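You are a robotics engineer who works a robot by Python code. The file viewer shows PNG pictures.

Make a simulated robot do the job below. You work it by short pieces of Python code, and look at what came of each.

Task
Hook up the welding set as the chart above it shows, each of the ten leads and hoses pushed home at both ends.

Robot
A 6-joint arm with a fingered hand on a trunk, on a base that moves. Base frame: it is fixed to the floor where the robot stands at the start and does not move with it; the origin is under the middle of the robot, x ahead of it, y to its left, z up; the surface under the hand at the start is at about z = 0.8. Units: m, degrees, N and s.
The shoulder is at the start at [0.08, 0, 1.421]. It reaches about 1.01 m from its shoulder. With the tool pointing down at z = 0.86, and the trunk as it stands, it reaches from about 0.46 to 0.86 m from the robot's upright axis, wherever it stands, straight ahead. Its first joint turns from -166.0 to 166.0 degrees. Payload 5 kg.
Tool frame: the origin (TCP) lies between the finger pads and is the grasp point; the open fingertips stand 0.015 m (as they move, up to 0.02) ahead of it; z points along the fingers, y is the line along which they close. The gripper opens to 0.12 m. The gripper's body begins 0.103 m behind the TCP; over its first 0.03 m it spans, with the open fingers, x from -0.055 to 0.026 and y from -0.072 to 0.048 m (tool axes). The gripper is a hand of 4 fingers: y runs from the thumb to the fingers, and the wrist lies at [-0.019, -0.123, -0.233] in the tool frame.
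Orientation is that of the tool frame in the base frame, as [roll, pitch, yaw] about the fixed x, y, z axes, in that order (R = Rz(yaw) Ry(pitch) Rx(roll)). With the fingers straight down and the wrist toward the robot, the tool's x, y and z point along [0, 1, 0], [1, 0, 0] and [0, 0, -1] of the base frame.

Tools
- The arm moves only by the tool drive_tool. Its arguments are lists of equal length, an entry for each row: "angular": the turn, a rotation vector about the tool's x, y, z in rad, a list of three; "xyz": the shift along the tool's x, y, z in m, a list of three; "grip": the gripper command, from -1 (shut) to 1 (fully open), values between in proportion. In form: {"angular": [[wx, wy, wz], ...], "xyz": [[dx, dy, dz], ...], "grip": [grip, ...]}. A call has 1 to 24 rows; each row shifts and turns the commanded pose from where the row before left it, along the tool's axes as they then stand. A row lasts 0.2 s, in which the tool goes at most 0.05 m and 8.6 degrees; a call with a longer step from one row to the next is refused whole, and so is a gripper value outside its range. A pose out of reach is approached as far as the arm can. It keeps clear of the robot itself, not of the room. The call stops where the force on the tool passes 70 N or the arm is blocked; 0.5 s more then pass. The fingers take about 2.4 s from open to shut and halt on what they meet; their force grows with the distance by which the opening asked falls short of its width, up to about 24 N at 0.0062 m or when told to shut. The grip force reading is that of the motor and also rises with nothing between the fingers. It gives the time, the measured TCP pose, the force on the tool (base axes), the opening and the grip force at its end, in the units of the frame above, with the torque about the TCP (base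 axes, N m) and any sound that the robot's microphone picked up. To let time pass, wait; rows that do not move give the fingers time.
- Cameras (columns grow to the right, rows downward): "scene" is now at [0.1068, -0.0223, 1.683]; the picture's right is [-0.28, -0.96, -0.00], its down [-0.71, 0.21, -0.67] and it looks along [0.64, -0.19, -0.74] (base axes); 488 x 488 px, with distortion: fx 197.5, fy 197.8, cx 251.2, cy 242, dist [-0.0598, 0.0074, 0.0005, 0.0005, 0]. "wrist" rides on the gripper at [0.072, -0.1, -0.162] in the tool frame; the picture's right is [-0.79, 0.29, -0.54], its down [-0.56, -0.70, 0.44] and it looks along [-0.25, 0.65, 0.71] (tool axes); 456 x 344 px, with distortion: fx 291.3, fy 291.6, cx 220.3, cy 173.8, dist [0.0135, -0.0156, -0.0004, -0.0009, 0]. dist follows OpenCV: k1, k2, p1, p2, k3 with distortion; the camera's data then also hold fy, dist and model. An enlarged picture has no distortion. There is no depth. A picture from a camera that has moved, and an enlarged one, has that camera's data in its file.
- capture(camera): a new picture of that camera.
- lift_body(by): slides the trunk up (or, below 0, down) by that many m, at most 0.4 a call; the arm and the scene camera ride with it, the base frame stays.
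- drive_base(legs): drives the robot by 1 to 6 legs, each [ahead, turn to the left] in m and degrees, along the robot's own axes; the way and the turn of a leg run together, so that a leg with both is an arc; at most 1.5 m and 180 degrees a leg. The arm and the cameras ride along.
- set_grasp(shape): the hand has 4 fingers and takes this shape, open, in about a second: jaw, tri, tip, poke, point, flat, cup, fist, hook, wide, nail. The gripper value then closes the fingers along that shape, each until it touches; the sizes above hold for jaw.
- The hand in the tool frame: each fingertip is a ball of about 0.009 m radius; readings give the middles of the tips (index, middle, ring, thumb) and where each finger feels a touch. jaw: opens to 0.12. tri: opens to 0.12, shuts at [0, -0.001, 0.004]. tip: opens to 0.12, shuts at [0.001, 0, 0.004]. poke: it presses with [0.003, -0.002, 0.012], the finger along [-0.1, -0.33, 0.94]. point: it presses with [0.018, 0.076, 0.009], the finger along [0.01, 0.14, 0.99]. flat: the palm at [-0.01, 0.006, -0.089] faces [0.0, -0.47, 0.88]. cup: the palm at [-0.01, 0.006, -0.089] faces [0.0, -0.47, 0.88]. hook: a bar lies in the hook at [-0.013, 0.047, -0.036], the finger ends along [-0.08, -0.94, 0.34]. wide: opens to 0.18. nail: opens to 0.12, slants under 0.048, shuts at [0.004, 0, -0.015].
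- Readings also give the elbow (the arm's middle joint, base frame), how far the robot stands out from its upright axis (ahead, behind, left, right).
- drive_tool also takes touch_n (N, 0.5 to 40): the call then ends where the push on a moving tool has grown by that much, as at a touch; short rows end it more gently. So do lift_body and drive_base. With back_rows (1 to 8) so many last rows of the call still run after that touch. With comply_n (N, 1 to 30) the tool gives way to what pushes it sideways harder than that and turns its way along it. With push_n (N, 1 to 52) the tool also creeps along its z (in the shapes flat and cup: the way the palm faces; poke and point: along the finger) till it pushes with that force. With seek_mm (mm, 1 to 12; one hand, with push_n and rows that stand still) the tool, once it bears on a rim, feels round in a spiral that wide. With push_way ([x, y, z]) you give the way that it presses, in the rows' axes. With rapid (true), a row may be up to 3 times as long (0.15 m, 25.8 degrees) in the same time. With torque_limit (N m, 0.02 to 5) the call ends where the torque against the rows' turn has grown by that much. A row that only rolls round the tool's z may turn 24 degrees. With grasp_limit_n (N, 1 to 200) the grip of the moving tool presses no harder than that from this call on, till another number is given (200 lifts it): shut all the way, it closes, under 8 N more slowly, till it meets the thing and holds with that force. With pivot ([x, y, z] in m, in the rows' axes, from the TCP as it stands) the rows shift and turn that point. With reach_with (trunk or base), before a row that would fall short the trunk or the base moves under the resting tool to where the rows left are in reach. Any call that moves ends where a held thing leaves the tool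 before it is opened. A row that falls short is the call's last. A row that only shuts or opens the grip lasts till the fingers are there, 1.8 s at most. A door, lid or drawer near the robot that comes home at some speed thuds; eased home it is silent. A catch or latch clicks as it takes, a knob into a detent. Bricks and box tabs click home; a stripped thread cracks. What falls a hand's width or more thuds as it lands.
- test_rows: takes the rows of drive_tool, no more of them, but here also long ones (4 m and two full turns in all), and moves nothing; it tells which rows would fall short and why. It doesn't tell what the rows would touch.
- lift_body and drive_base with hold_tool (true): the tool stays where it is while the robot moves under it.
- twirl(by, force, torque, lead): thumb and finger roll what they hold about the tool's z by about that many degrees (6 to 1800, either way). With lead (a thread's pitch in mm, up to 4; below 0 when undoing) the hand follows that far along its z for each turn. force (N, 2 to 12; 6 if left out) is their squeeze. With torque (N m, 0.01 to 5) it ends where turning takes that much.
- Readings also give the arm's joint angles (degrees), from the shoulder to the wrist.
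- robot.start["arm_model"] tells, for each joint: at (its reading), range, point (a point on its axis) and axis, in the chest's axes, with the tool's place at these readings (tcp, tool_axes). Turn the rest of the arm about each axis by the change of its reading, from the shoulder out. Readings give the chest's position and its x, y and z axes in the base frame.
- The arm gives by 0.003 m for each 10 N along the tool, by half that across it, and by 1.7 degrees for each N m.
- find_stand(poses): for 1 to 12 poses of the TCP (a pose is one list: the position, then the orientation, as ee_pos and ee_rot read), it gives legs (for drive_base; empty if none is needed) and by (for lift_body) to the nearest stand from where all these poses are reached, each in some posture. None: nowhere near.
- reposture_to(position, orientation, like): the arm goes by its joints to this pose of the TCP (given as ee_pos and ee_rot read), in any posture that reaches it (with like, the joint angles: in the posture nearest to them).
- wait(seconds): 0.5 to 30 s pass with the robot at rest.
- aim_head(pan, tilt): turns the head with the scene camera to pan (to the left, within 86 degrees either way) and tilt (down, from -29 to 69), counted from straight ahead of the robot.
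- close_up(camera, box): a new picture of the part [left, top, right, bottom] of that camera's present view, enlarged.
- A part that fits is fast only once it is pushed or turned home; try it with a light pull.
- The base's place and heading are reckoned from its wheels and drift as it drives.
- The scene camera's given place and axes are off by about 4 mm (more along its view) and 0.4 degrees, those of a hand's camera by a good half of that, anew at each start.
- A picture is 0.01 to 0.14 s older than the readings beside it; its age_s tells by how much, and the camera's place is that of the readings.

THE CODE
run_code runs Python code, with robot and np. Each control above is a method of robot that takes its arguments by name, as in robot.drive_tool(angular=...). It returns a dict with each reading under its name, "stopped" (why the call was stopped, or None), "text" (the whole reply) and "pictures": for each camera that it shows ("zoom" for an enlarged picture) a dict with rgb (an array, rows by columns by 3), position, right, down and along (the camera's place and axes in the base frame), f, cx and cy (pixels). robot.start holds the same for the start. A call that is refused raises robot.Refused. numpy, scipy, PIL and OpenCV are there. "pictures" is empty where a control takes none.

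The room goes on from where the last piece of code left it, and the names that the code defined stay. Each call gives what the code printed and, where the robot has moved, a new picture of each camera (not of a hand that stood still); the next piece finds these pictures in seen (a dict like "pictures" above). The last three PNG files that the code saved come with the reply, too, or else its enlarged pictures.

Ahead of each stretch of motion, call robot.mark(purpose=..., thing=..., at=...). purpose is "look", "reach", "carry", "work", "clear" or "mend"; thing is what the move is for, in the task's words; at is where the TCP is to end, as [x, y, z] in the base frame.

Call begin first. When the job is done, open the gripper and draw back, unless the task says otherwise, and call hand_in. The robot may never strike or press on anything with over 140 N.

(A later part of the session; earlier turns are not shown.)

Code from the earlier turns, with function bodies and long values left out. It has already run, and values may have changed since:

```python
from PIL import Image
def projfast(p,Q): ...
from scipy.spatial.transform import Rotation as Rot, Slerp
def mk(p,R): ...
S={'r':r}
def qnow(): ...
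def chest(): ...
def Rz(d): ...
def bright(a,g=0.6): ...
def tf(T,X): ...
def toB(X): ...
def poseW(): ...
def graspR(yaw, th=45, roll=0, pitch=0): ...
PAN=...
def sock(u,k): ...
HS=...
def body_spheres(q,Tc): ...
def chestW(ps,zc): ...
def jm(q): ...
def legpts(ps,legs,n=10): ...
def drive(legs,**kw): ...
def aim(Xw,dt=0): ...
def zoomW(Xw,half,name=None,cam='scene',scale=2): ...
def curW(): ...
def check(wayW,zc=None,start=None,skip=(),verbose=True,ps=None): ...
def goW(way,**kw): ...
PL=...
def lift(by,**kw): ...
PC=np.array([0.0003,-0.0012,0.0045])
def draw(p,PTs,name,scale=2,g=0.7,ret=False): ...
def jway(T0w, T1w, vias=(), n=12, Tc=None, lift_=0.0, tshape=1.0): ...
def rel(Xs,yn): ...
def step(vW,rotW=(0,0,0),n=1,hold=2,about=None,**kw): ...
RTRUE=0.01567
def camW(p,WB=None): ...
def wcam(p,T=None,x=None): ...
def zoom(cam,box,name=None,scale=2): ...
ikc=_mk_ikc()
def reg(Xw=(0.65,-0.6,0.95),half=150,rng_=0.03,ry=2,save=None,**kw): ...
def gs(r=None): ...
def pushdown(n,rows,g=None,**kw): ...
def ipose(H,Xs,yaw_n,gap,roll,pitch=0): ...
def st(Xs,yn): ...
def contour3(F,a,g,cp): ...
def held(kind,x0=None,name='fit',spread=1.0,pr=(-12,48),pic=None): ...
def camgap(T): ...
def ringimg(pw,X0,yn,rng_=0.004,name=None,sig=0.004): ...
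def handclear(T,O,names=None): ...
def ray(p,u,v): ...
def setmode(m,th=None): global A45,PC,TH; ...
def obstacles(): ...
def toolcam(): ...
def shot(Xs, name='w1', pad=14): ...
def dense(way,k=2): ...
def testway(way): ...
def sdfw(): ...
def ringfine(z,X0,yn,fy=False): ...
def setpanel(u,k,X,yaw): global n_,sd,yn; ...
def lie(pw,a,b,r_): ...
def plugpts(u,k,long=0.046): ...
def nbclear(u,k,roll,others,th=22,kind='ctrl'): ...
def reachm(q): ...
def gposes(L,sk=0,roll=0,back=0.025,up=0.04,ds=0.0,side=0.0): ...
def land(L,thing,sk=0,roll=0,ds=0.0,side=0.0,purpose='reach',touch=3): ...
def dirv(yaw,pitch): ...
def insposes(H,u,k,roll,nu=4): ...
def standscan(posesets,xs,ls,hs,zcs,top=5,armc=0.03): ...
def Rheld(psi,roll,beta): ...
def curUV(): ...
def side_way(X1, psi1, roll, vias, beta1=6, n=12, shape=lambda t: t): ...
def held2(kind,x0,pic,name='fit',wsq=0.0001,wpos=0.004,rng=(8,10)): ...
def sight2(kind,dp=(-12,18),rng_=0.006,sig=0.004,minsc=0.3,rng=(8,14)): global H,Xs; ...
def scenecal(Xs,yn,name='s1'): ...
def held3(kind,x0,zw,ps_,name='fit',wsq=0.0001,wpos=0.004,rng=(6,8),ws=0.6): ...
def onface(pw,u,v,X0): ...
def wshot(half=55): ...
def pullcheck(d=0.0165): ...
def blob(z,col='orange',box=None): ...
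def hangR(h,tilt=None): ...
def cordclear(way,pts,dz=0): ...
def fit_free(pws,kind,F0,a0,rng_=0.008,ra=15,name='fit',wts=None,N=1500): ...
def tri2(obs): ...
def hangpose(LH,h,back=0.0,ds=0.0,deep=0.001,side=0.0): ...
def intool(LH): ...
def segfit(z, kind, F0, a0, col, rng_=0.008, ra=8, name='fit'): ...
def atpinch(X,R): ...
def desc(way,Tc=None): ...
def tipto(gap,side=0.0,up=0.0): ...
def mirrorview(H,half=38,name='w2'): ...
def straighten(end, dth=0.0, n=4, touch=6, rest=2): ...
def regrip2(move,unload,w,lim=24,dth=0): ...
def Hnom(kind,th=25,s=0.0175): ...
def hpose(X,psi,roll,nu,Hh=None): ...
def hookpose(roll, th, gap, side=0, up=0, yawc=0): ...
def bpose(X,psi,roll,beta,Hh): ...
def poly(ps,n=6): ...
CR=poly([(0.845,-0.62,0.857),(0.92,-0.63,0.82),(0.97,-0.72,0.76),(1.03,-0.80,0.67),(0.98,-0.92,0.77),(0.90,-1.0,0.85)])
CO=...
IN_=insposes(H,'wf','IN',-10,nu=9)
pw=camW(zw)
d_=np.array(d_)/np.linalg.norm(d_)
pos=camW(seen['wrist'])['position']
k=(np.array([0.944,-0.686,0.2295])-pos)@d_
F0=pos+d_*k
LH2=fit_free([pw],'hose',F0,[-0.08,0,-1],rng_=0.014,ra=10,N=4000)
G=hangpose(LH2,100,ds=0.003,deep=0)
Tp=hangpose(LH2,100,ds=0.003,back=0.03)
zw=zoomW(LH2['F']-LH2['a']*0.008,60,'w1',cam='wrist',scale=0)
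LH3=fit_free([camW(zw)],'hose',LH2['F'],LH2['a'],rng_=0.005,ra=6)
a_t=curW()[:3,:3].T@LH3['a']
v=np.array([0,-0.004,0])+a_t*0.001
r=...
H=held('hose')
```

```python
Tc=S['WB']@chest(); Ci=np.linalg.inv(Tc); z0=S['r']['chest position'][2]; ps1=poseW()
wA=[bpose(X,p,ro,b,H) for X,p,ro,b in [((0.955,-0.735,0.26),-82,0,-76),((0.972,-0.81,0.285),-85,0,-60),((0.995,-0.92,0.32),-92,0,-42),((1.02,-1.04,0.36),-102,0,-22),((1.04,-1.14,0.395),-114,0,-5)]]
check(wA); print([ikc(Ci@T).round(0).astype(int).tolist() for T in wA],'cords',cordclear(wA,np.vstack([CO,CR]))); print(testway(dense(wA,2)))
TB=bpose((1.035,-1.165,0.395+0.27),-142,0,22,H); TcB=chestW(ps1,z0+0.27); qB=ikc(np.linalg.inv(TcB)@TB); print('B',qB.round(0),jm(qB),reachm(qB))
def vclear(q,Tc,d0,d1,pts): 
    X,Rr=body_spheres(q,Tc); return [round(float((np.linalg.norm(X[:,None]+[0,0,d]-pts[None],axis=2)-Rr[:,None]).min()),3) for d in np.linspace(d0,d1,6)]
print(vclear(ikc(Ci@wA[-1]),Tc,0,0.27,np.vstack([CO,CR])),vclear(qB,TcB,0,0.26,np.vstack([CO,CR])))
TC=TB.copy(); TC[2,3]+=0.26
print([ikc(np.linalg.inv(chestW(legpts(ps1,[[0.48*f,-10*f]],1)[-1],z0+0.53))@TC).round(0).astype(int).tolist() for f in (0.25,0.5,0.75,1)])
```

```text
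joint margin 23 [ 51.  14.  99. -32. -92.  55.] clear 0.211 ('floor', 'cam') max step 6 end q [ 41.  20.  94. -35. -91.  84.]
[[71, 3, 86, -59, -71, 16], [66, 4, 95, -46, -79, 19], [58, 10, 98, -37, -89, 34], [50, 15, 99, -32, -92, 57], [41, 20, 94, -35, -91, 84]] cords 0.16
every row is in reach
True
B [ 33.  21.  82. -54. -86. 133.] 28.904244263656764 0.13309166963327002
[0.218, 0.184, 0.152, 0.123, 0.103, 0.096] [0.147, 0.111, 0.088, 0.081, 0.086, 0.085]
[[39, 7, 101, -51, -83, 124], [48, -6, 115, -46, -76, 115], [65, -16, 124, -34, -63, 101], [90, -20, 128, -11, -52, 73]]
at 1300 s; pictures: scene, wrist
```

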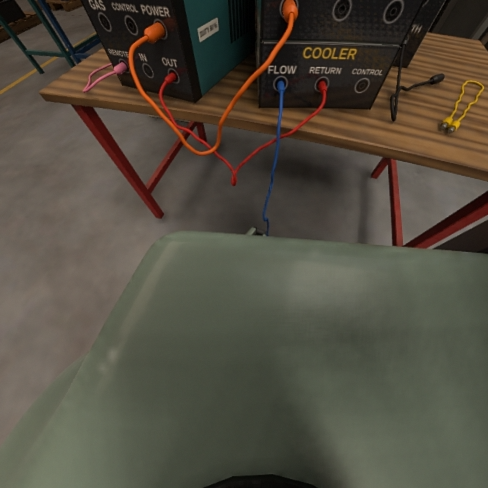

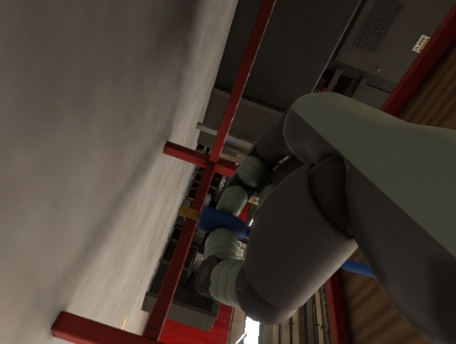

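```python
robot.mark(purpose='carry',thing='blue hose',at=toB(IN_[-1][:3,3]).tolist())
r=goW(wA,vmax=0.032,wmax=6,quiet=True); print(r['stopped']); gs()
if not r['stopped']:
    r=lift(0.26)
    TB=bpose((1.035,-1.165,tf(curW(),PC)[2]+0.005),-140,0,24,H); way=jway(curW(),TB,n=4); ck=check(way)
    if not r['stopped'] and ck[0]>8:
        r=goW(way,vmax=0.03,wmax=6,quiet=True); gs(); r=lift(0.27); gs()
aim((0.9,-1.0,0.85)); z=zoomW((1.0,-0.95,0.8),75,'z1')
H=held2('hose',H['x'],zoom('wrist',[150,150,310,270]),rng=(10,20)); print('th_eff',TH-H['x'][4])
```

```text
None
  grip 1304.4 0.0067 13.9 [0.0049, 0.0111, -0.0138] [0.0019, -0.0176, -0.016] ([0.0045, 0.005, -0.0151], [0.0013, -0.0113, -0.0151])
stopped: None | time_s: 1308.2 | ee_pos: [1.0306, -0.6707, 0.6381] | chest position: [1.6549, -0.421, 1.1164]
joint margin 25 [ 41.  20.  94. -36. -90.  86.] clear 0.103 ('table', 'idxMCP') max step 6 end q [ 33.  19.  84. -55. -84. 132.]
  grip 1310.4 0.0066 13.9 [0.0049, 0.0111, -0.0138] [0.0016, -0.0175, -0.0161] ([0.0041, 0.0053, -0.0151], [0.0019, -0.0107, -0.0147])
stopped: None | time_s: 1314.2 | ee_pos: [1.0076, -0.6906, 0.9151] | chest position: [1.6544, -0.4194, 1.3863]
  grip 1314.2 0.0067 14.2 [0.0049, 0.0111, -0.0138] [0.0016, -0.0175, -0.0161] ([0.0036, 0.0054, -0.0151], [0.0019, -0.0112, -0.0164])
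held2 [-0.7 -0.1 19.2 -0.9 -9.6] score 0.72 tip [ 0.0329 -0.0041  0.0014] next [(0.72, -1, -10), (0.72, -1, -10), (0.72, -1, -10), (0.7, 1, -12), (0.7, 1, -13)]
th_eff 28.556172173972442
at 1316 s; pictures: scene, wrist, z1.png, fit.png
```

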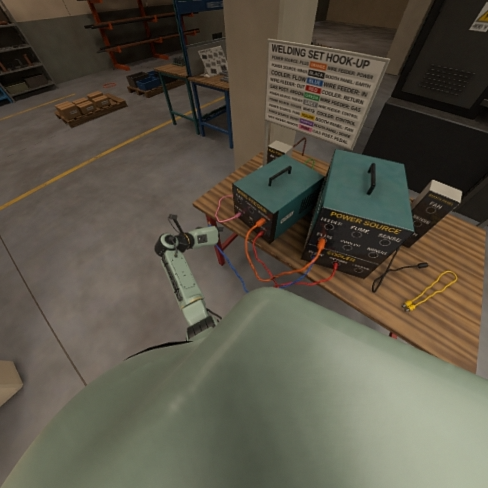

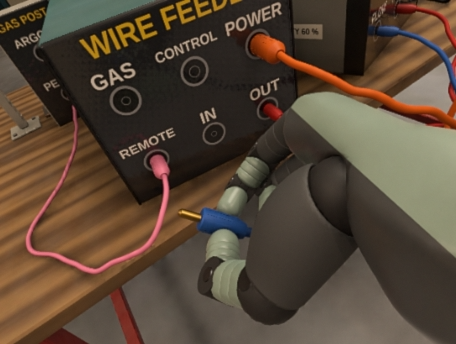

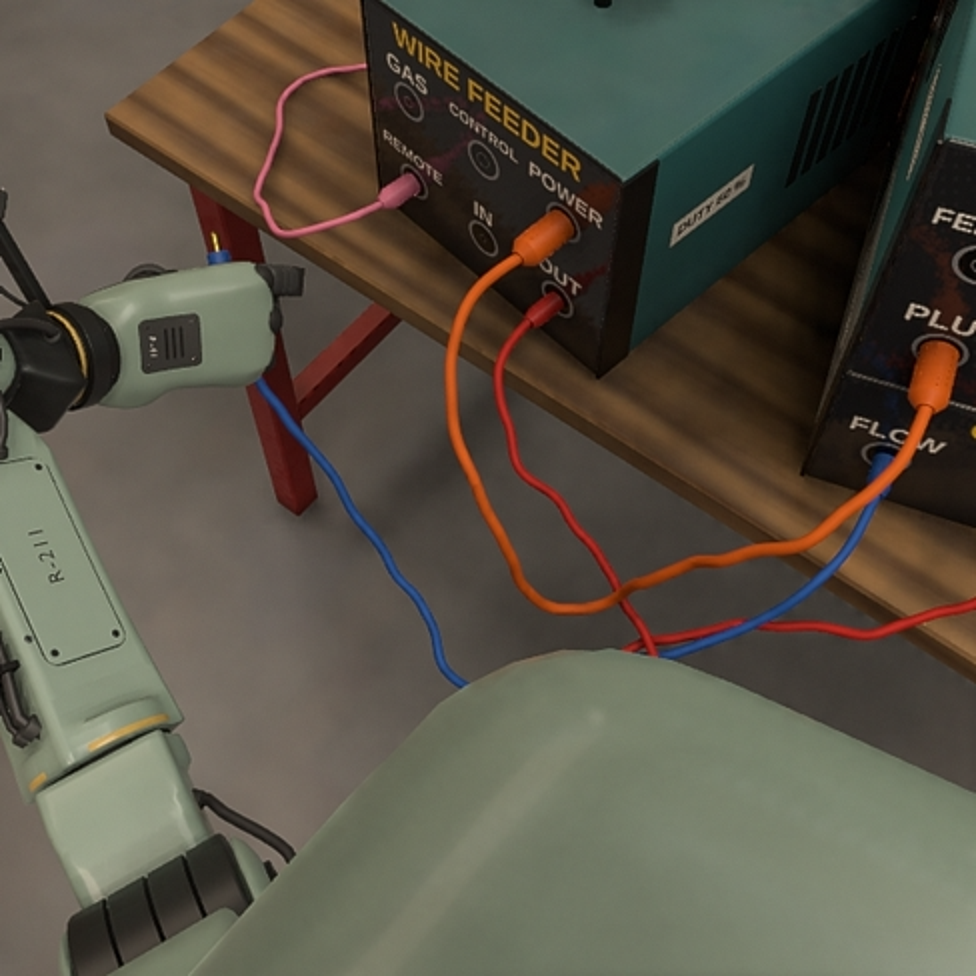

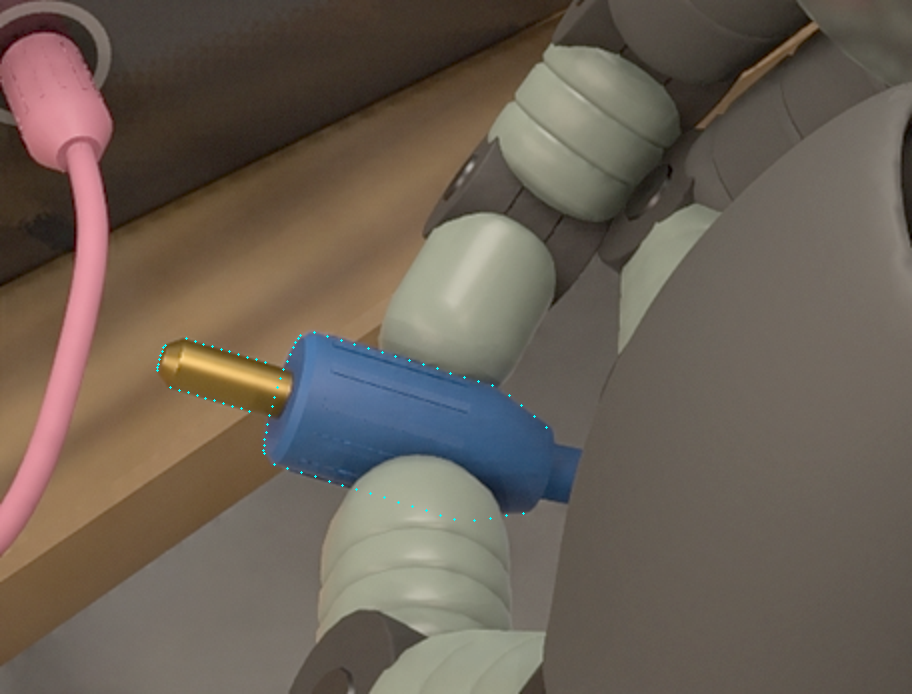

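```python
H=held2('hose',np.array([0,0,18.5,-9,6.]),zoom('wrist',[150,150,310,270]),rng=(4,5)); print('th_eff',TH-H['x'][4])
Hr=Hnom('hose',20); ps1=poseW(); zc=S['r']['chest position'][2]
TC=bpose((0.985,-1.135,0.90),-158,-5,20,Hr); way=jway(curW(),TC,n=3); ck=check(way); print(cordclear(way,np.vstack([CO,CR])))
print([ikc(np.linalg.inv(chestW(legpts(ps1,[[0.5*f,-10*f]],1)[-1],zc))@TC).round(0).astype(int).tolist() for f in (0.25,0.5,0.75,1)])
ps2=legpts(ps1,[[0.5,-10]],1)[-1]; print(ps2,[ikc(np.linalg.inv(chestW(ps2,zc))@T).round(0) for T in insposes(H,'wf','IN',-10,nu=12)])
```

```text
held2 [ -0.4  -0.6  18.9 -10.1   8.1] score 0.78 tip [ 0.0356 -0.0092 -0.0081] next [(0.78, -10, 8), (0.78, -10, 8), (0.78, -10, 8), (0.78, -10, 8), (0.78, -10, 8)]
th_eff 10.874108224195158
joint margin 19 [ 37.  33.  59. -56. -96. 142.] clear 0.082 ('plug wf POWER', 'idxPIP') max step 6 end q [ 37.  33.  59. -56. -96. 142.]
0.046
[[43, 17, 85, -56, -94, 129], [52, 4, 102, -53, -87, 119], [65, -5, 112, -47, -76, 109], [84, -10, 117, -35, -62, 92]]
[  1.478   -1.0921 -89.2773] [array([ 79.,  17.,  77., -56., -95., 125.]), array([ 81.,  25.,  68., -53., -96., 122.]), array([  83.,   35.,   55.,  -48., -101.,  116.])]
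at 1319 s; pictures: fit.png
```

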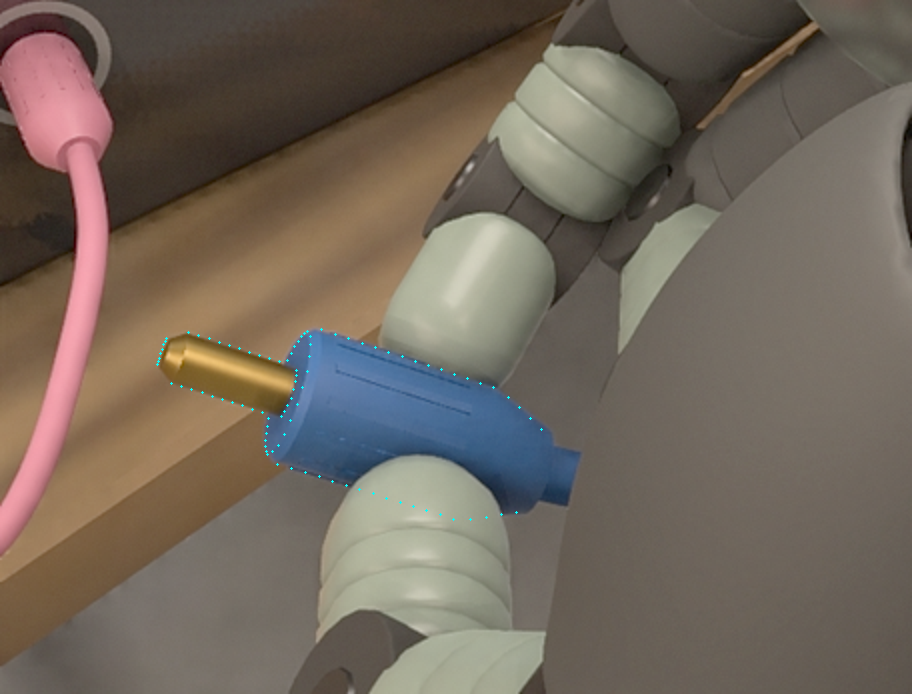

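```python
TC=bpose((0.975,-1.14,0.90),-153,-3,26,Hr); way=jway(curW(),TC,n=3); ck=check(way); print(cordclear(way,np.vstack([CO,CR])))
print([ikc(np.linalg.inv(chestW(legpts(ps1,[[0.52*f,-11*f]],1)[-1],zc))@TC).round(0).astype(int).tolist() for f in (0.25,0.5,0.75,1)])
if ck[0]>8 and ck[1]>0.03:
    r=goW(way,vmax=0.03,wmax=6,quiet=True); print(r['stopped'])
    drive([[0.52,-11]],hold_tool=True); gs(); print(tf(curW(),PC),qnow().round(0))
    aim((0.8,-1.05,0.9)); reg((0.72,-0.98,0.95),half=90,rng_=0.03,ry=2,save='reg')
    H=held2('hose',H['x'],zoom('wrist',[150,150,310,270]),rng=(5,10)); print('th_eff',TH-H['x'][4])
```

```text
joint margin 27 [ 38.  28.  65. -58. -88. 142.] clear 0.075 ('plug wf POWER', 'idxPIP') max step 5 end q [ 38.  28.  65. -58. -88. 142.]
0.051
[[44, 13, 89, -56, -84, 130], [54, 0, 105, -51, -76, 120], [70, -9, 114, -42, -63, 107], [92, -12, 117, -22, -50, 83]]
None
stopped: None | time_s: 1332.9 | ee_pos: [0.9747, -0.6201, 0.8892] | force: [-0.1, 0.6, -0.4] | robot x, y, heading: [1.4212, -0.871, -123.9]
  W [  1.4736  -1.1002 -91.3773]
  grip 1332.9 0.0067 14.9 [0.0049, 0.0111, -0.0138] [0.0016, -0.0175, -0.0161] ([0.0034, 0.005, -0.0152], [0.0019, -0.0113, -0.016])
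[ 0.9709 -1.1265  0.9028] [ 92. -12. 117. -22. -50.  83.]
register [ 0.0026 -0.0131 -0.1093] score 0.538
  at [  1.4764  -1.1133 -91.4866]
held2 [-0.3 -2.3 18.1 -9.8 19.8] score 0.65 tip [ 0.0359 -0.0088 -0.014 ] next [(0.65, -10, 20), (0.65, -10, 20), (0.65, -10, 20), (0.65, -10, 20), (0.65, -10, 20)]
th_eff -0.8087805901520966
at 1335 s; pictures: scene, wrist, reg.png, fit.png
```

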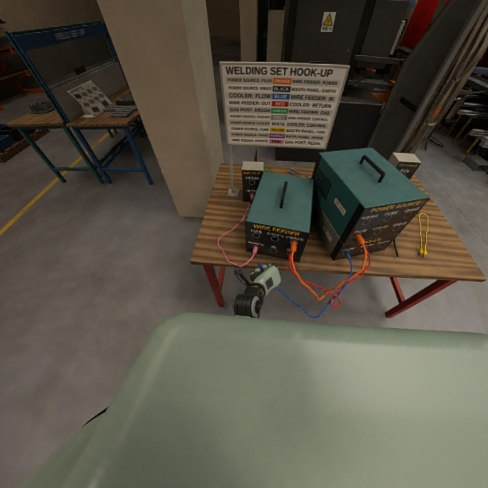

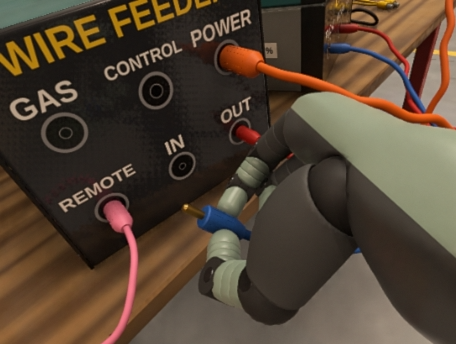

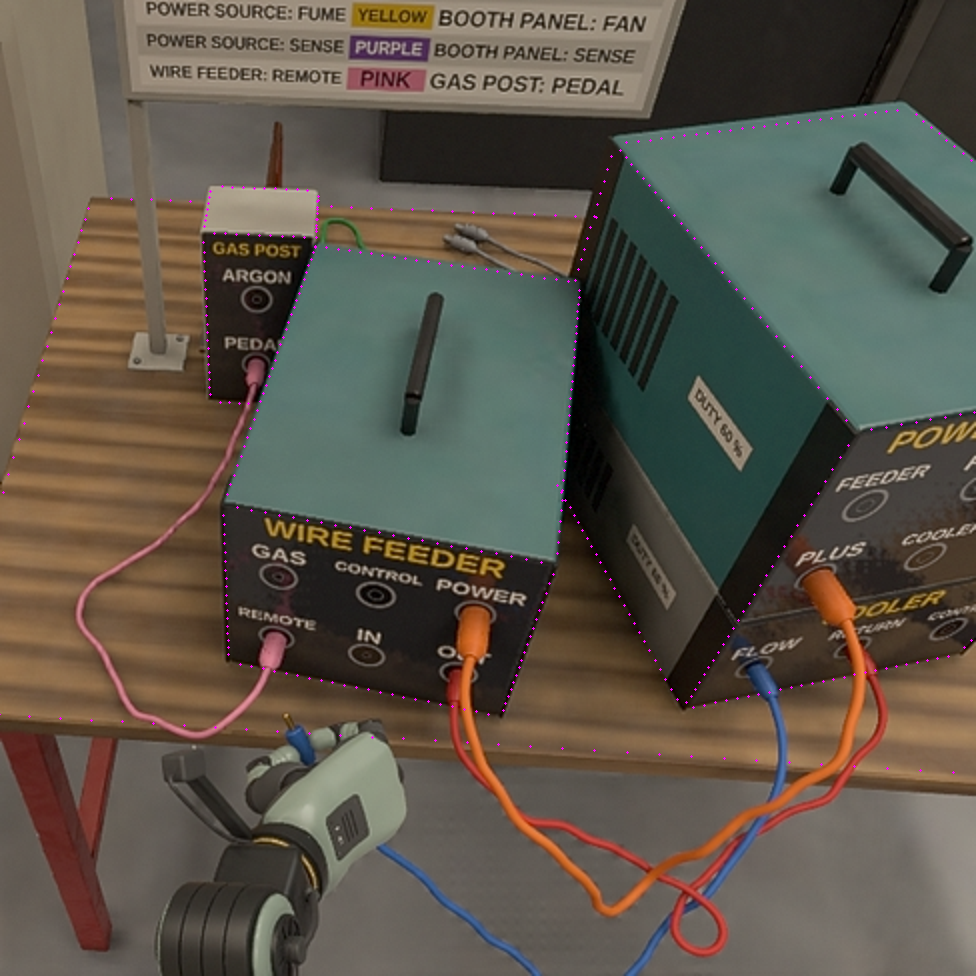

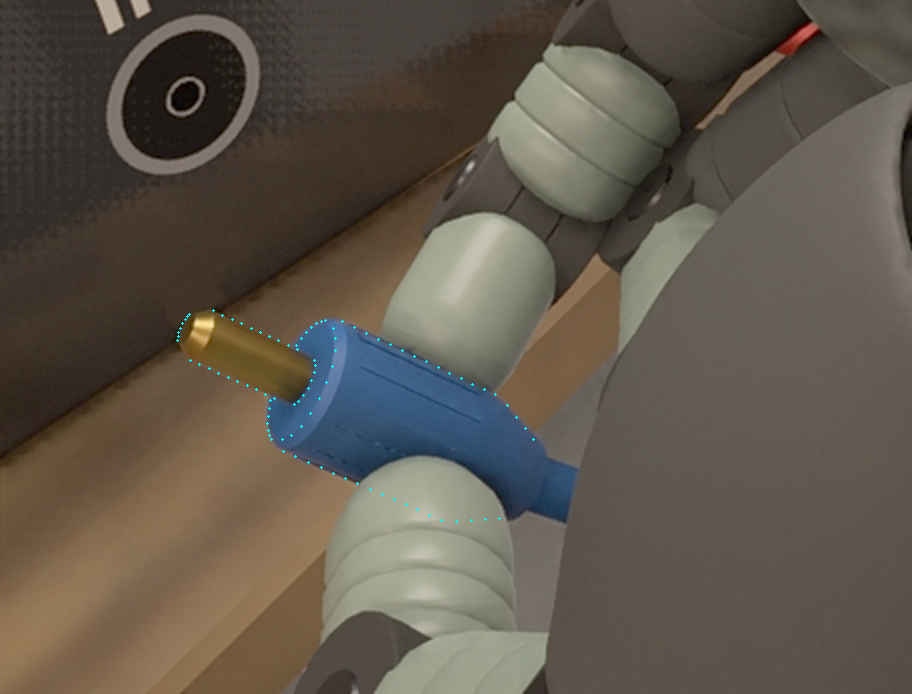

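```python
yn=PAN['wf']['yaw']; n_=Rz(yn)[:,0]; sd=Rz(yn)[:,1]; Xs=sock('wf','IN'); z=zoomW(Xs,45,'w1',cam='wrist',scale=0); X,sc=ringimg(camW(z),Xs,yn,0.008,sig=0.004); Xs=ringfine(z,X,yn,True); print(Xs)
Xp=Xs+n_*0.037; Xp[2]=0.8112; Rp=graspR(-181,34,0); Gp=mk(Xp-Rp@PC,Rp); T1=Gp.copy(); T1[2,3]+=0.028; T0_=mk(Xs+n_*0.075+[0,-0.012,0.012]-graspR(-170,40,0)@PC,graspR(-170,40,0))
way=[T0_,T1,Gp]; ck=check(way); print(camgap(Gp),[handclear(T,obstacles()) for T in way],Xp,cordclear(way,CO),cordclear(way,CR))
```

```text
ring [ 0.8473 -1.0816  0.8572] shift (out,side,up) mm [ 1.   0.9 -0.9] score 1.00
ringfine [ 0.848  -1.0821  0.8579] shift (out,side,up) [ 0.8 -0.4  0.7] yaw -10.3 n 120 rms 0.17
[ 0.848  -1.0821  0.8579]
joint margin 19 [ 91. -11. 116. -24. -52.  86.] clear 0.003 ('table', 'idx') max step 6 end q [ 87.  10.  84. -42. -69. 112.]
(np.float64(0.07877945103695182), np.float64(0.9758058227939688)) [{}, {'table': 0.029, 'wf': 0.024, 'plug wf OUT': 0.004, 'plug wf REMOTE': 0.024}, {'table': 0.001, 'wf': 0.024, 'plug wf OUT': 0.007, 'plug wf REMOTE': 0.021}] [ 0.8845 -1.0883  0.8112] 0.024 0.021
at 1335 s; pictures: 1418_zoom.png
```

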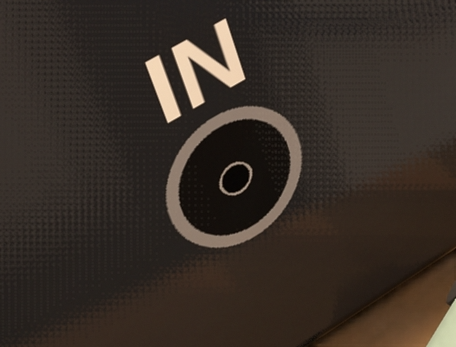

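```python
robot.mark(purpose='carry',thing='blue hose',at=toB(ipose(Hr,Xs,yn,-0.015,-15)[:3,3]).tolist())
r=goW(way,vmax=0.018,wmax=6,quiet=True); print(r['stopped']); r=step([0,0,0],n=1,hold=1); gs(); print(tf(curW(),PC))
H=held2('hose',np.array([0,0,18.5,-6,-3.]),zoom('wrist',[150,150,310,270]),rng=(8,14)); print('th_eff',TH-H['x'][4]); rel(Xs,yn)
z=zoomW(Xs+n_*0.02-[0,0,0.02],14,'z1')
```

```text
None
   None 1337.7 TCP W [ 0.8792 -1.0897  0.7966] {}
  F W [ 0.4 -0.1  5.3] T W [-0.01  -0.077  0.01 ] tips [0.0053, 0.011, -0.0146] [0.0017, -0.0185, -0.0167]
  grip 1337.7 0.0078 14.0 [0.0053, 0.011, -0.0146] [0.0017, -0.0185, -0.0167] ([0.004, 0.0048, -0.0152], [0.0024, -0.0097, -0.0165])
[ 0.8848 -1.0908  0.8118]
held2 [ -0.8  -1.1  19.2   5.1 -14.8] score 0.61 tip [ 0.0309 -0.0002  0.004 ] next [(0.61, 5, -15), (0.61, 5, -15), (0.59, -12, 13), (0.59, -11, 13), (0.54, -2, -2)]
th_eff 33.811657739255885
tip gap/side/up mm [  4.8  -4.7 -45.7] axis side/up deg [-3.6  0.2]
at 1338 s; pictures: scene, wrist, fit.png, z1.png
```

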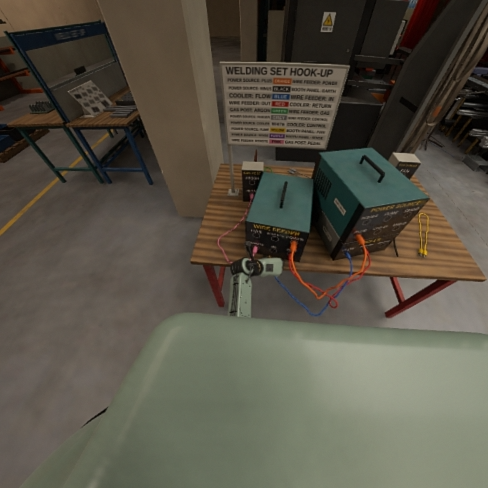

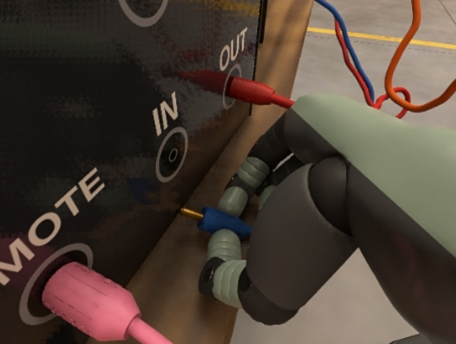

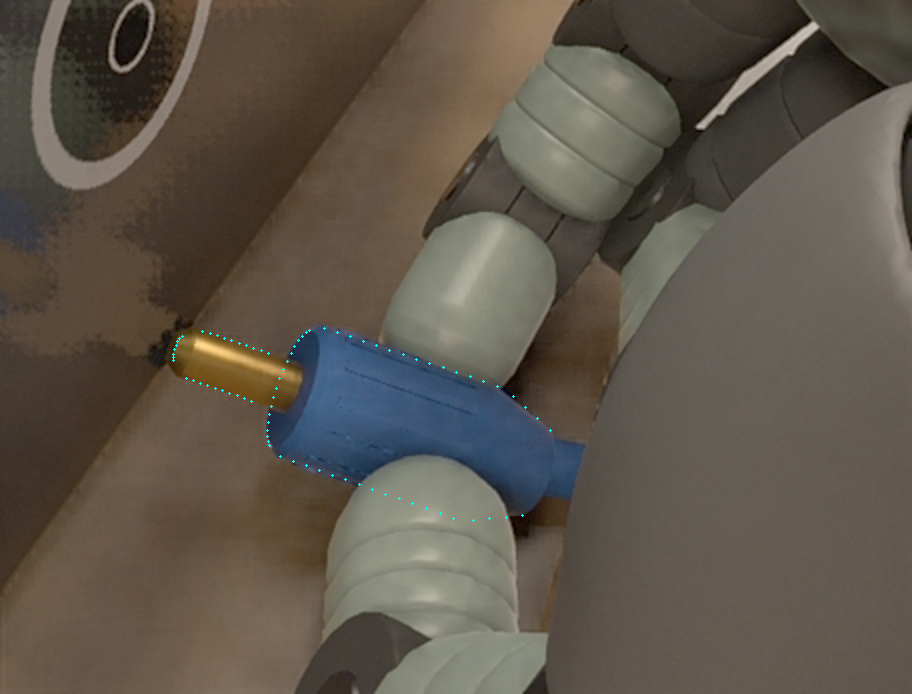

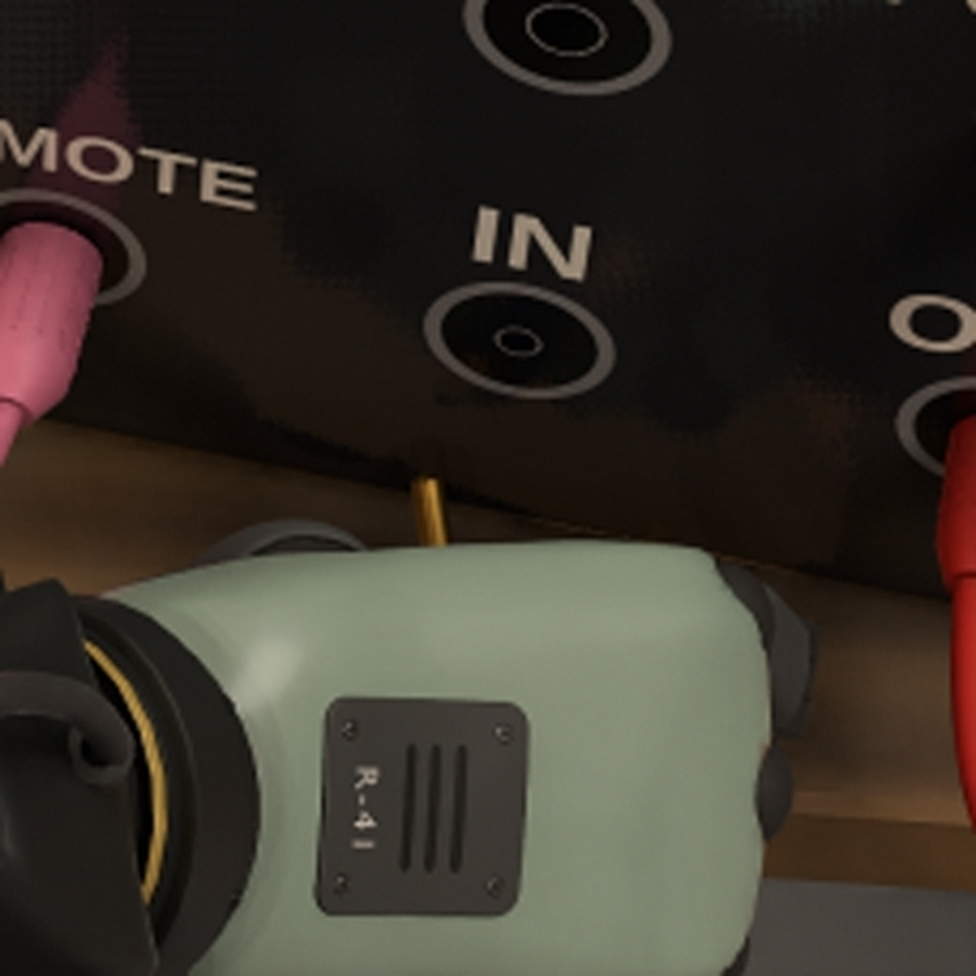

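```python
r=step([-0.0012,0,-0.0036],n=2,hold=3); gs(); print(tf(curW(),PC),r['touch'])
def heldf(kind,x0,pic=None,face=None,rng=(8,12),name='fit',**kw):
    # as held2, but with the side from which the face is seen fixed
    pic=zoom('wrist',[150,150,310,270]) if pic is None else pic
    return held2(kind,np.array(x0,float),pic,rng=rng,name=name,**kw)
H=heldf('hose',[0,0,18.5,-9,3],rng=(5,8)); print('th_eff',TH-H['x'][4]); rel(Xs,yn)
z=zoomW(Xs+n_*0.02-[0,0,0.02],14,'z1'); pw=camW(z); print('tip px',projfast(pw,tf(curW(),H['tip']))*2,'hole px',projfast(pw,Xs)*2)
```

```text
None 1339.4 TCP W [ 0.8798 -1.0889  0.7964] {}
  F W [2.6 0.6 9. ] T W [-0.033 -0.116  0.06 ] tips [0.0053, 0.011, -0.0146] [0.0017, -0.0177, -0.0179]
  grip 1339.4 0.0081 14.1 [0.0053, 0.011, -0.0146] [0.0017, -0.0177, -0.0179] ([0.0041, 0.0048, -0.0156], [0.0023, -0.012, -0.0144])
[ 0.8854 -1.09    0.8116] [[0.0041, 0.0048, -0.0156], None, None, [0.0023, -0.012, -0.0144]]
held2 [  1.1  -1.1  18.7 -10.3   9.1] score 0.63 tip [ 0.0356 -0.0085 -0.0083] next [(0.63, -10, 9), (0.63, -10, 9), (0.63, -10, 9), (0.63, -10, 9), (0.63, -10, 9)]
th_eff 9.87012939440844
tip gap/side/up mm [  7.8 -12.6 -34.3] axis side/up deg [-18.3  23.7]
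tip px [[429.9655 471.5636]] hole px [[521.0885 344.6424]]
at 1342 s; pictures: scene, wrist, fit.png, z1.png
```

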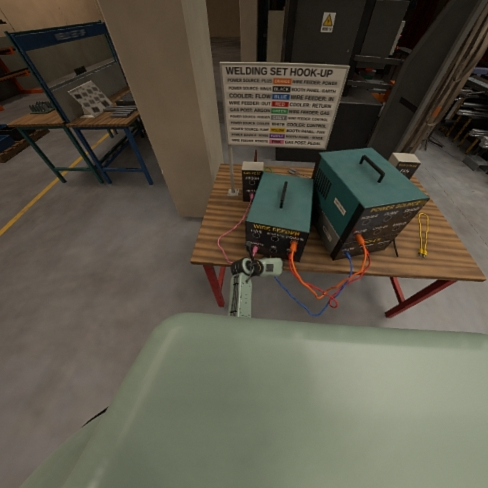

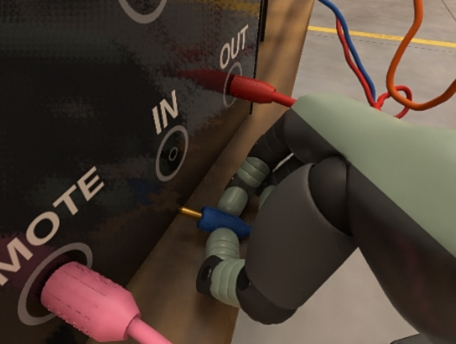

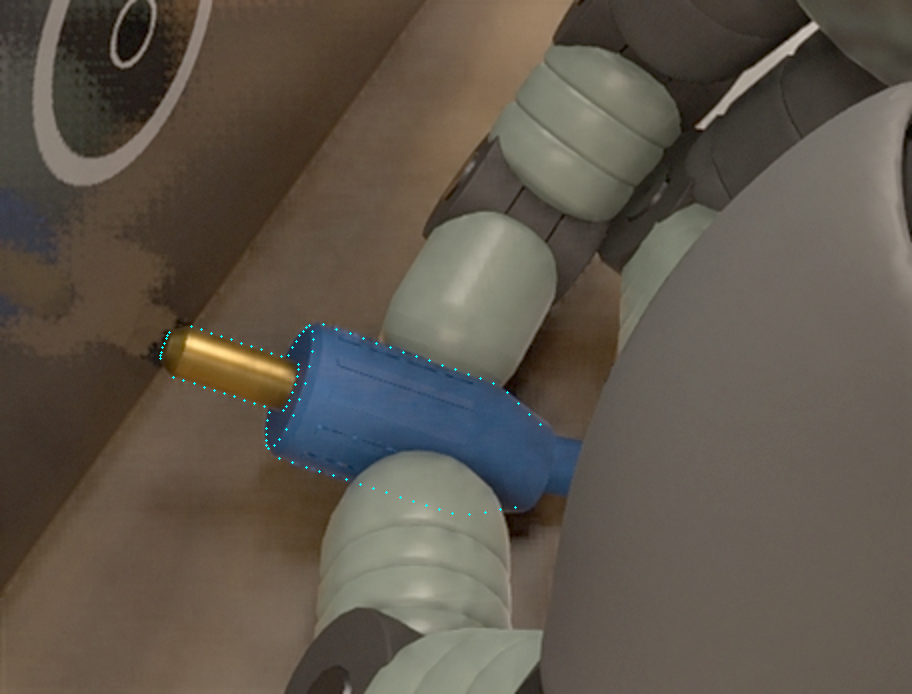

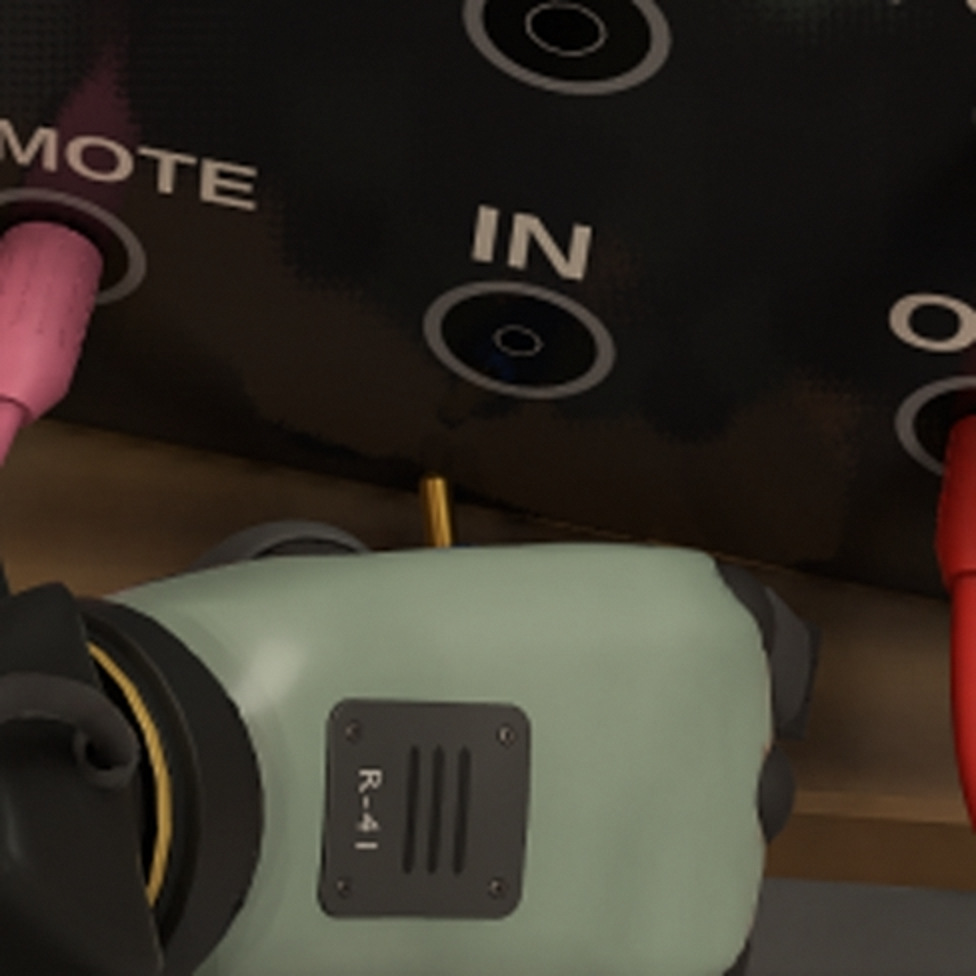

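```python
r=pushdown(11,10); gs()
H=heldf('hose',[0,0,18.5,-8,-1],rng=(5,8)); print('th_eff',TH-H['x'][4]); rel(Xs,yn)
z=zoomW(Xs+n_*0.02-[0,0,0.02],14,'z1'); pw=camW(z); print('tip px',projfast(pw,tf(curW(),H['tip']))*2,'hole px',projfast(pw,Xs)*2)
```

```text
None 1346.2 Pc [ 0.8834 -1.0902  0.8108] [[0.0048, 0.0109, -0.0141], [-0.0113, -0.0031, -0.0687], [-0.0337, -0.0051, -0.0779], [0.0017, -0.0177, -0.0179]] [[0.0036, 0.0052, -0.0153], None, None, [-0.0002, -0.0139, -0.0131]]
  F W [ 1.9 -0.2 10.2] T W [-0.191 -0.109  0.02 ] tips [0.0048, 0.0109, -0.0141] [0.0017, -0.0177, -0.0179]
  grip 1346.2 0.0083 14.3 [0.0048, 0.0109, -0.0141] [0.0017, -0.0177, -0.0179] ([0.0036, 0.0052, -0.0153], [-0.0002, -0.0139, -0.0131])
held2 [ 1.6  1.2 20.1 -9.3  4.8] score 0.63 tip [ 0.0356 -0.0084 -0.0069] next [(0.63, -9, 5), (0.63, -9, 5), (0.63, -9, 5), (0.63, -9, 5), (0.62, 0, -10)]
th_eff 14.161399104604456
tip gap/side/up mm [  7.5 -13.1 -37.2] axis side/up deg [-17.5  19.8]
tip px [[426.82   477.8299]] hole px [[521.525  344.4183]]
at 1347 s; pictures: scene, wrist, fit.png, z1.png
```

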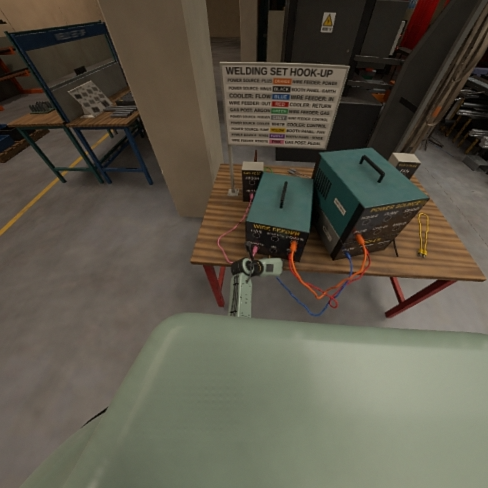

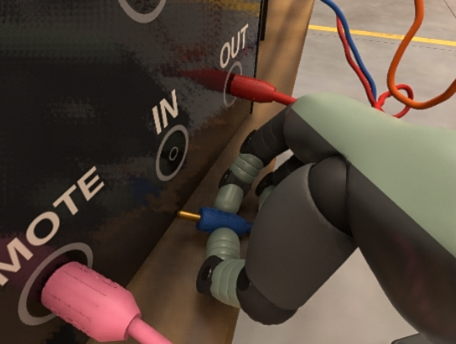

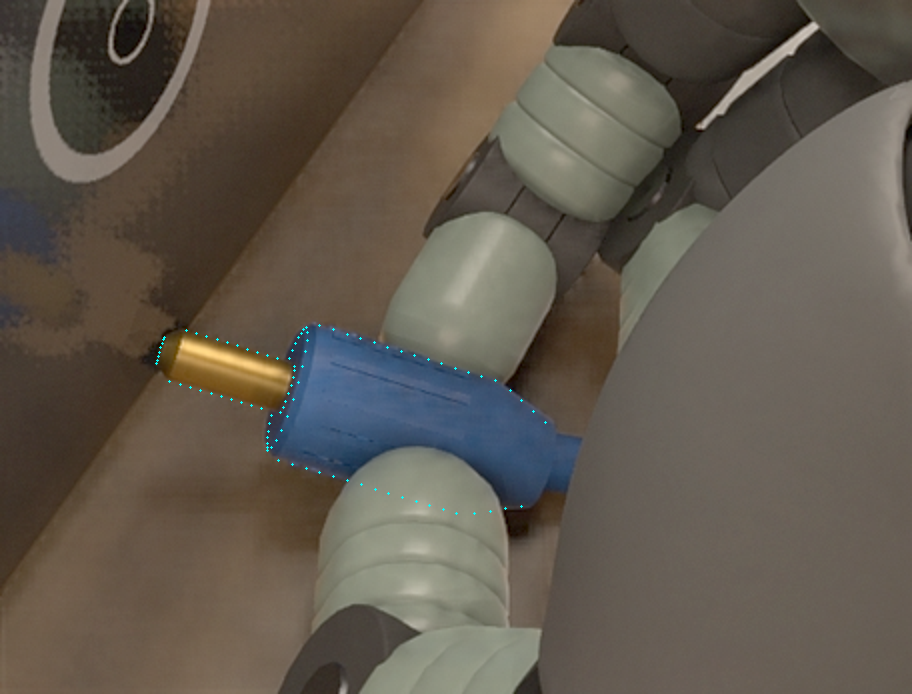

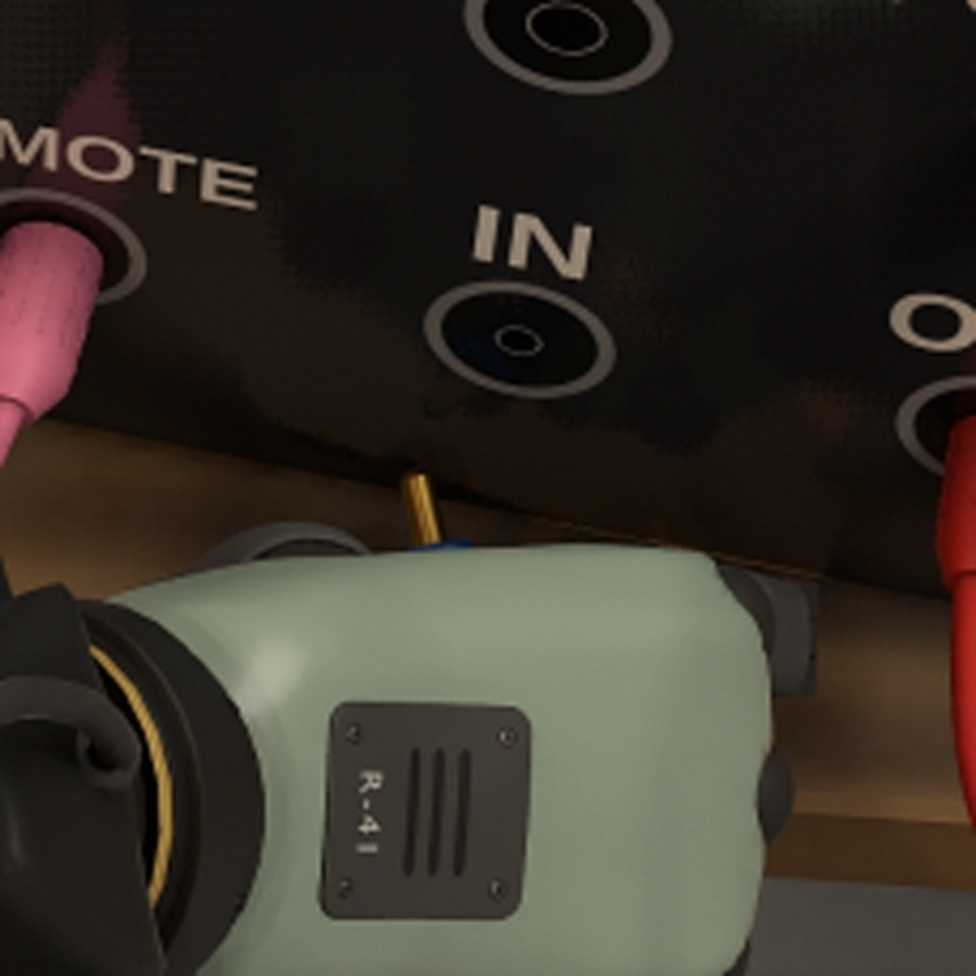

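```python
a=np.array([np.cos(np.radians(14)),np.tan(np.radians(-11.5)),np.sin(np.radians(14))]); a/=np.linalg.norm(a); mid=np.array([0.0033,-0.0034,-0.016]); H['a']=a; H['tip']=mid+a*0.0338+[0,0.0003,0]; H['x']=np.array([0,0,18.8,-11.5,5.]); print(H['tip'])
Rg=graspR(yn+180,24,-20)@Rot.from_rotvec([0,0,np.radians(6)]).as_matrix(); Uw=Rz(yn)@np.array([0,-np.sin(np.radians(20)),np.cos(np.radians(20))])
Tg=mk(Xs+n_*0.0035-Uw*0.006-Rg@H['tip'],Rg); print(np.degrees(np.arcsin((Rz(-yn)@Rg@a)[1:])),camgap(Tg),(tf(Tg,HS[12,:3])-Xs)@sd,handclear(Tg,obstacles()))
Tw=curW(); Rm=Tw[:3,:3]@Rot.from_rotvec(Rot.from_matrix(Tw[:3,:3].T@Rg).as_rotvec()*0.3).as_matrix(); T1=atpinch(tf(Tw,PC)*0.55+tf(Tg,PC)*0.45+n_*0.002,Rm)
ck=check([T1,Tg]); print(handclear(T1,obstacles()))
Tend=Tg.copy(); Tend[:3,3]+=Xs+n_*0.026-tf(Tg,mid); print('end',camgap(Tend),handclear(Tend,obstacles()))
```

```text
[ 0.0354 -0.0098 -0.008 ]
[-8.8181  7.5882] (np.float64(0.02405371870663015), np.float64(0.9762619984806253)) -0.1394952376249558 {'wf': 0.007, 'plug wf OUT': 0.013, 'plug wf REMOTE': 0.008}
joint margin 24 [ 80.  22.  69. -60. -91. 118.] clear 0.004 ('plug wf OUT', 'idxPIP') max step 4 end q [ 80.  22.  69. -60. -91. 118.]
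{'table': 0.016, 'wf': 0.029, 'plug wf OUT': 0.004, 'plug wf REMOTE': 0.016}
end (np.float64(0.013481450543879652), np.float64(0.986453589222585)) {'wf': -0.0, 'plug wf OUT': 0.02, 'plug wf REMOTE': 0.01}
at 1347 s; pictures: none, as the robot has not moved
```

```python
Rg=graspR(yn+180,25.5,-20)@Rot.from_rotvec([0,0,np.radians(4.5)]).as_matrix()
Tg=mk(Xs+n_*0.0035-Uw*0.005-Rg@H['tip'],Rg); print(camgap(Tg),handclear(Tg,obstacles()))
r=goW([T1,Tg],vmax=0.02,wmax=8,quiet=True); print(r['stopped'],r['time_s']); gs()
z=shot(Xs); tz=r['time_s']; H=heldf('hose',[0,0,18.8,-11,8],z,rng=(4,6),name=None); print('th_eff',TH-H['x'][4]); t=rel(Xs,yn)
an=np.radians(np.arange(0,360,10)); ring_=tf(np.linalg.inv(curW()),Xs+np.outer(np.cos(an),sd)*RTRUE+np.outer(np.sin(an),[0,0,RTRUE])); p=wcam(z,np.eye(4)); draw(p,[contour3(H['F'],H['a'],PL['hose'],p['position'])[0],ring_],'fit',g=0.6)
```

```text
(np.float64(0.030519273314147662), np.float64(0.9752549739481768)) {'wf': 0.014, 'plug wf OUT': 0.012, 'plug wf REMOTE': 0.009}
None 1348.7
  grip 1348.7 0.0071 14.3 [0.0046, 0.01, -0.0151] [-0.0003, -0.0188, -0.0165] ([0.004, 0.0041, -0.0145], [0.0019, -0.0122, -0.0157])
held2 [  0.5  -1.   18.6 -12.4   9.8] score 0.75 tip [ 0.0352 -0.0108 -0.0088] next [(0.75, -12, 10), (0.75, -12, 10), (0.75, -12, 10), (0.75, -12, 10), (0.75, -12, 10)]
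th_eff 9.160007594016697
tip gap/side/up mm [ 3.1 -0.8 -8.7] axis side/up deg [-13.1  12.3]
at 1349 s; pictures: scene, wrist, fit.png
```

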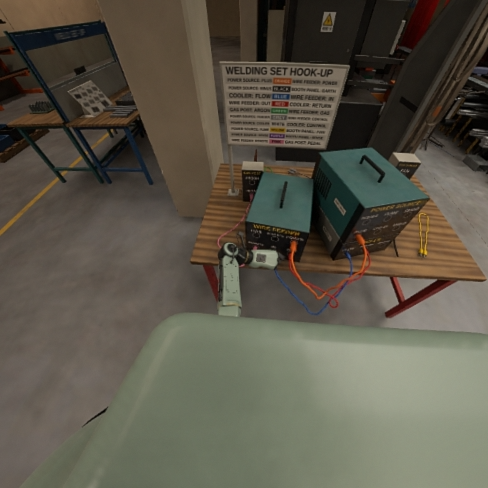

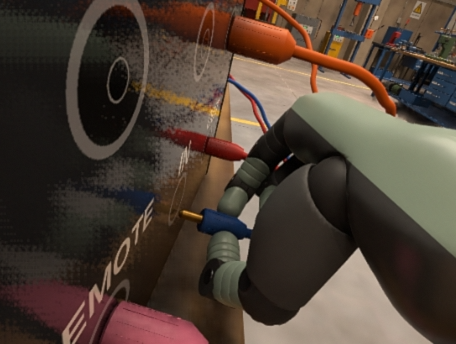

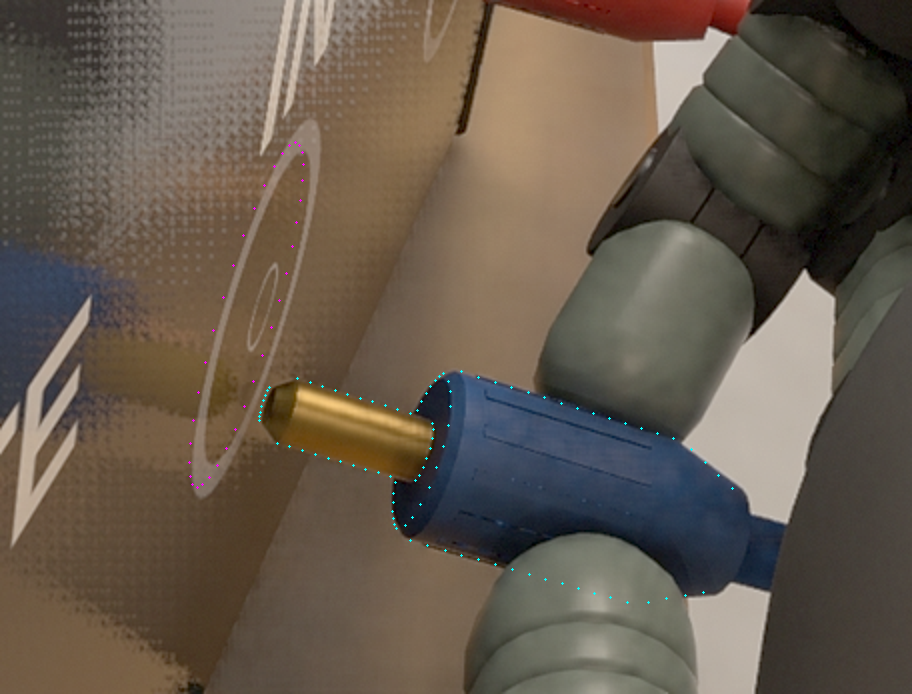

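```python
robot.mark(purpose='work',thing='blue hose plug',at=toB(ipose(Hr,Xs,yn,-0.015,-20)[:3,3]).tolist())
Yw=Rz(yn)@np.array([0,np.cos(np.radians(20)),np.sin(np.radians(20))]); R=curW()[:3,:3]
v=R.T@(Yw*0.0042+Uw*0.002-n_*0.003)
r=robot.drive_tool(angular=[[0,0,0]],xyz=[v.tolist()],grip=[-1]); S['r']=r
u=R.T@Uw*0.0012
r=robot.drive_tool(angular=[[0,0,0]]*11,xyz=[[0,0,0]]+[u.tolist()]*9+[[0,0,0]],grip=[-1]*11,push_n=3,push_way=(R.T@-n_).tolist()); S['r']=r; print(r['stopped'],r['time_s']); st(Xs,yn); gs()
z=shot(Xs); Image.fromarray(bright(z['rgb'],0.6)).resize((912,688),Image.BICUBIC).save('w2.png')
```

```text
None 1351.9
  F(out,side,up) [ 2.9 -1.7 -1.7] M [-0.007  0.044 -0.022] pinch [32.   6.9 -1.7] camgap 0.026 heard None
  grip 1351.9 0.007 13.4 [0.0046, 0.01, -0.0151] [-0.0003, -0.0188, -0.0165] ([0.0033, 0.005, -0.0151], [0.0025, -0.0116, -0.0162])
at 1352 s; pictures: scene, wrist, w2.png
```

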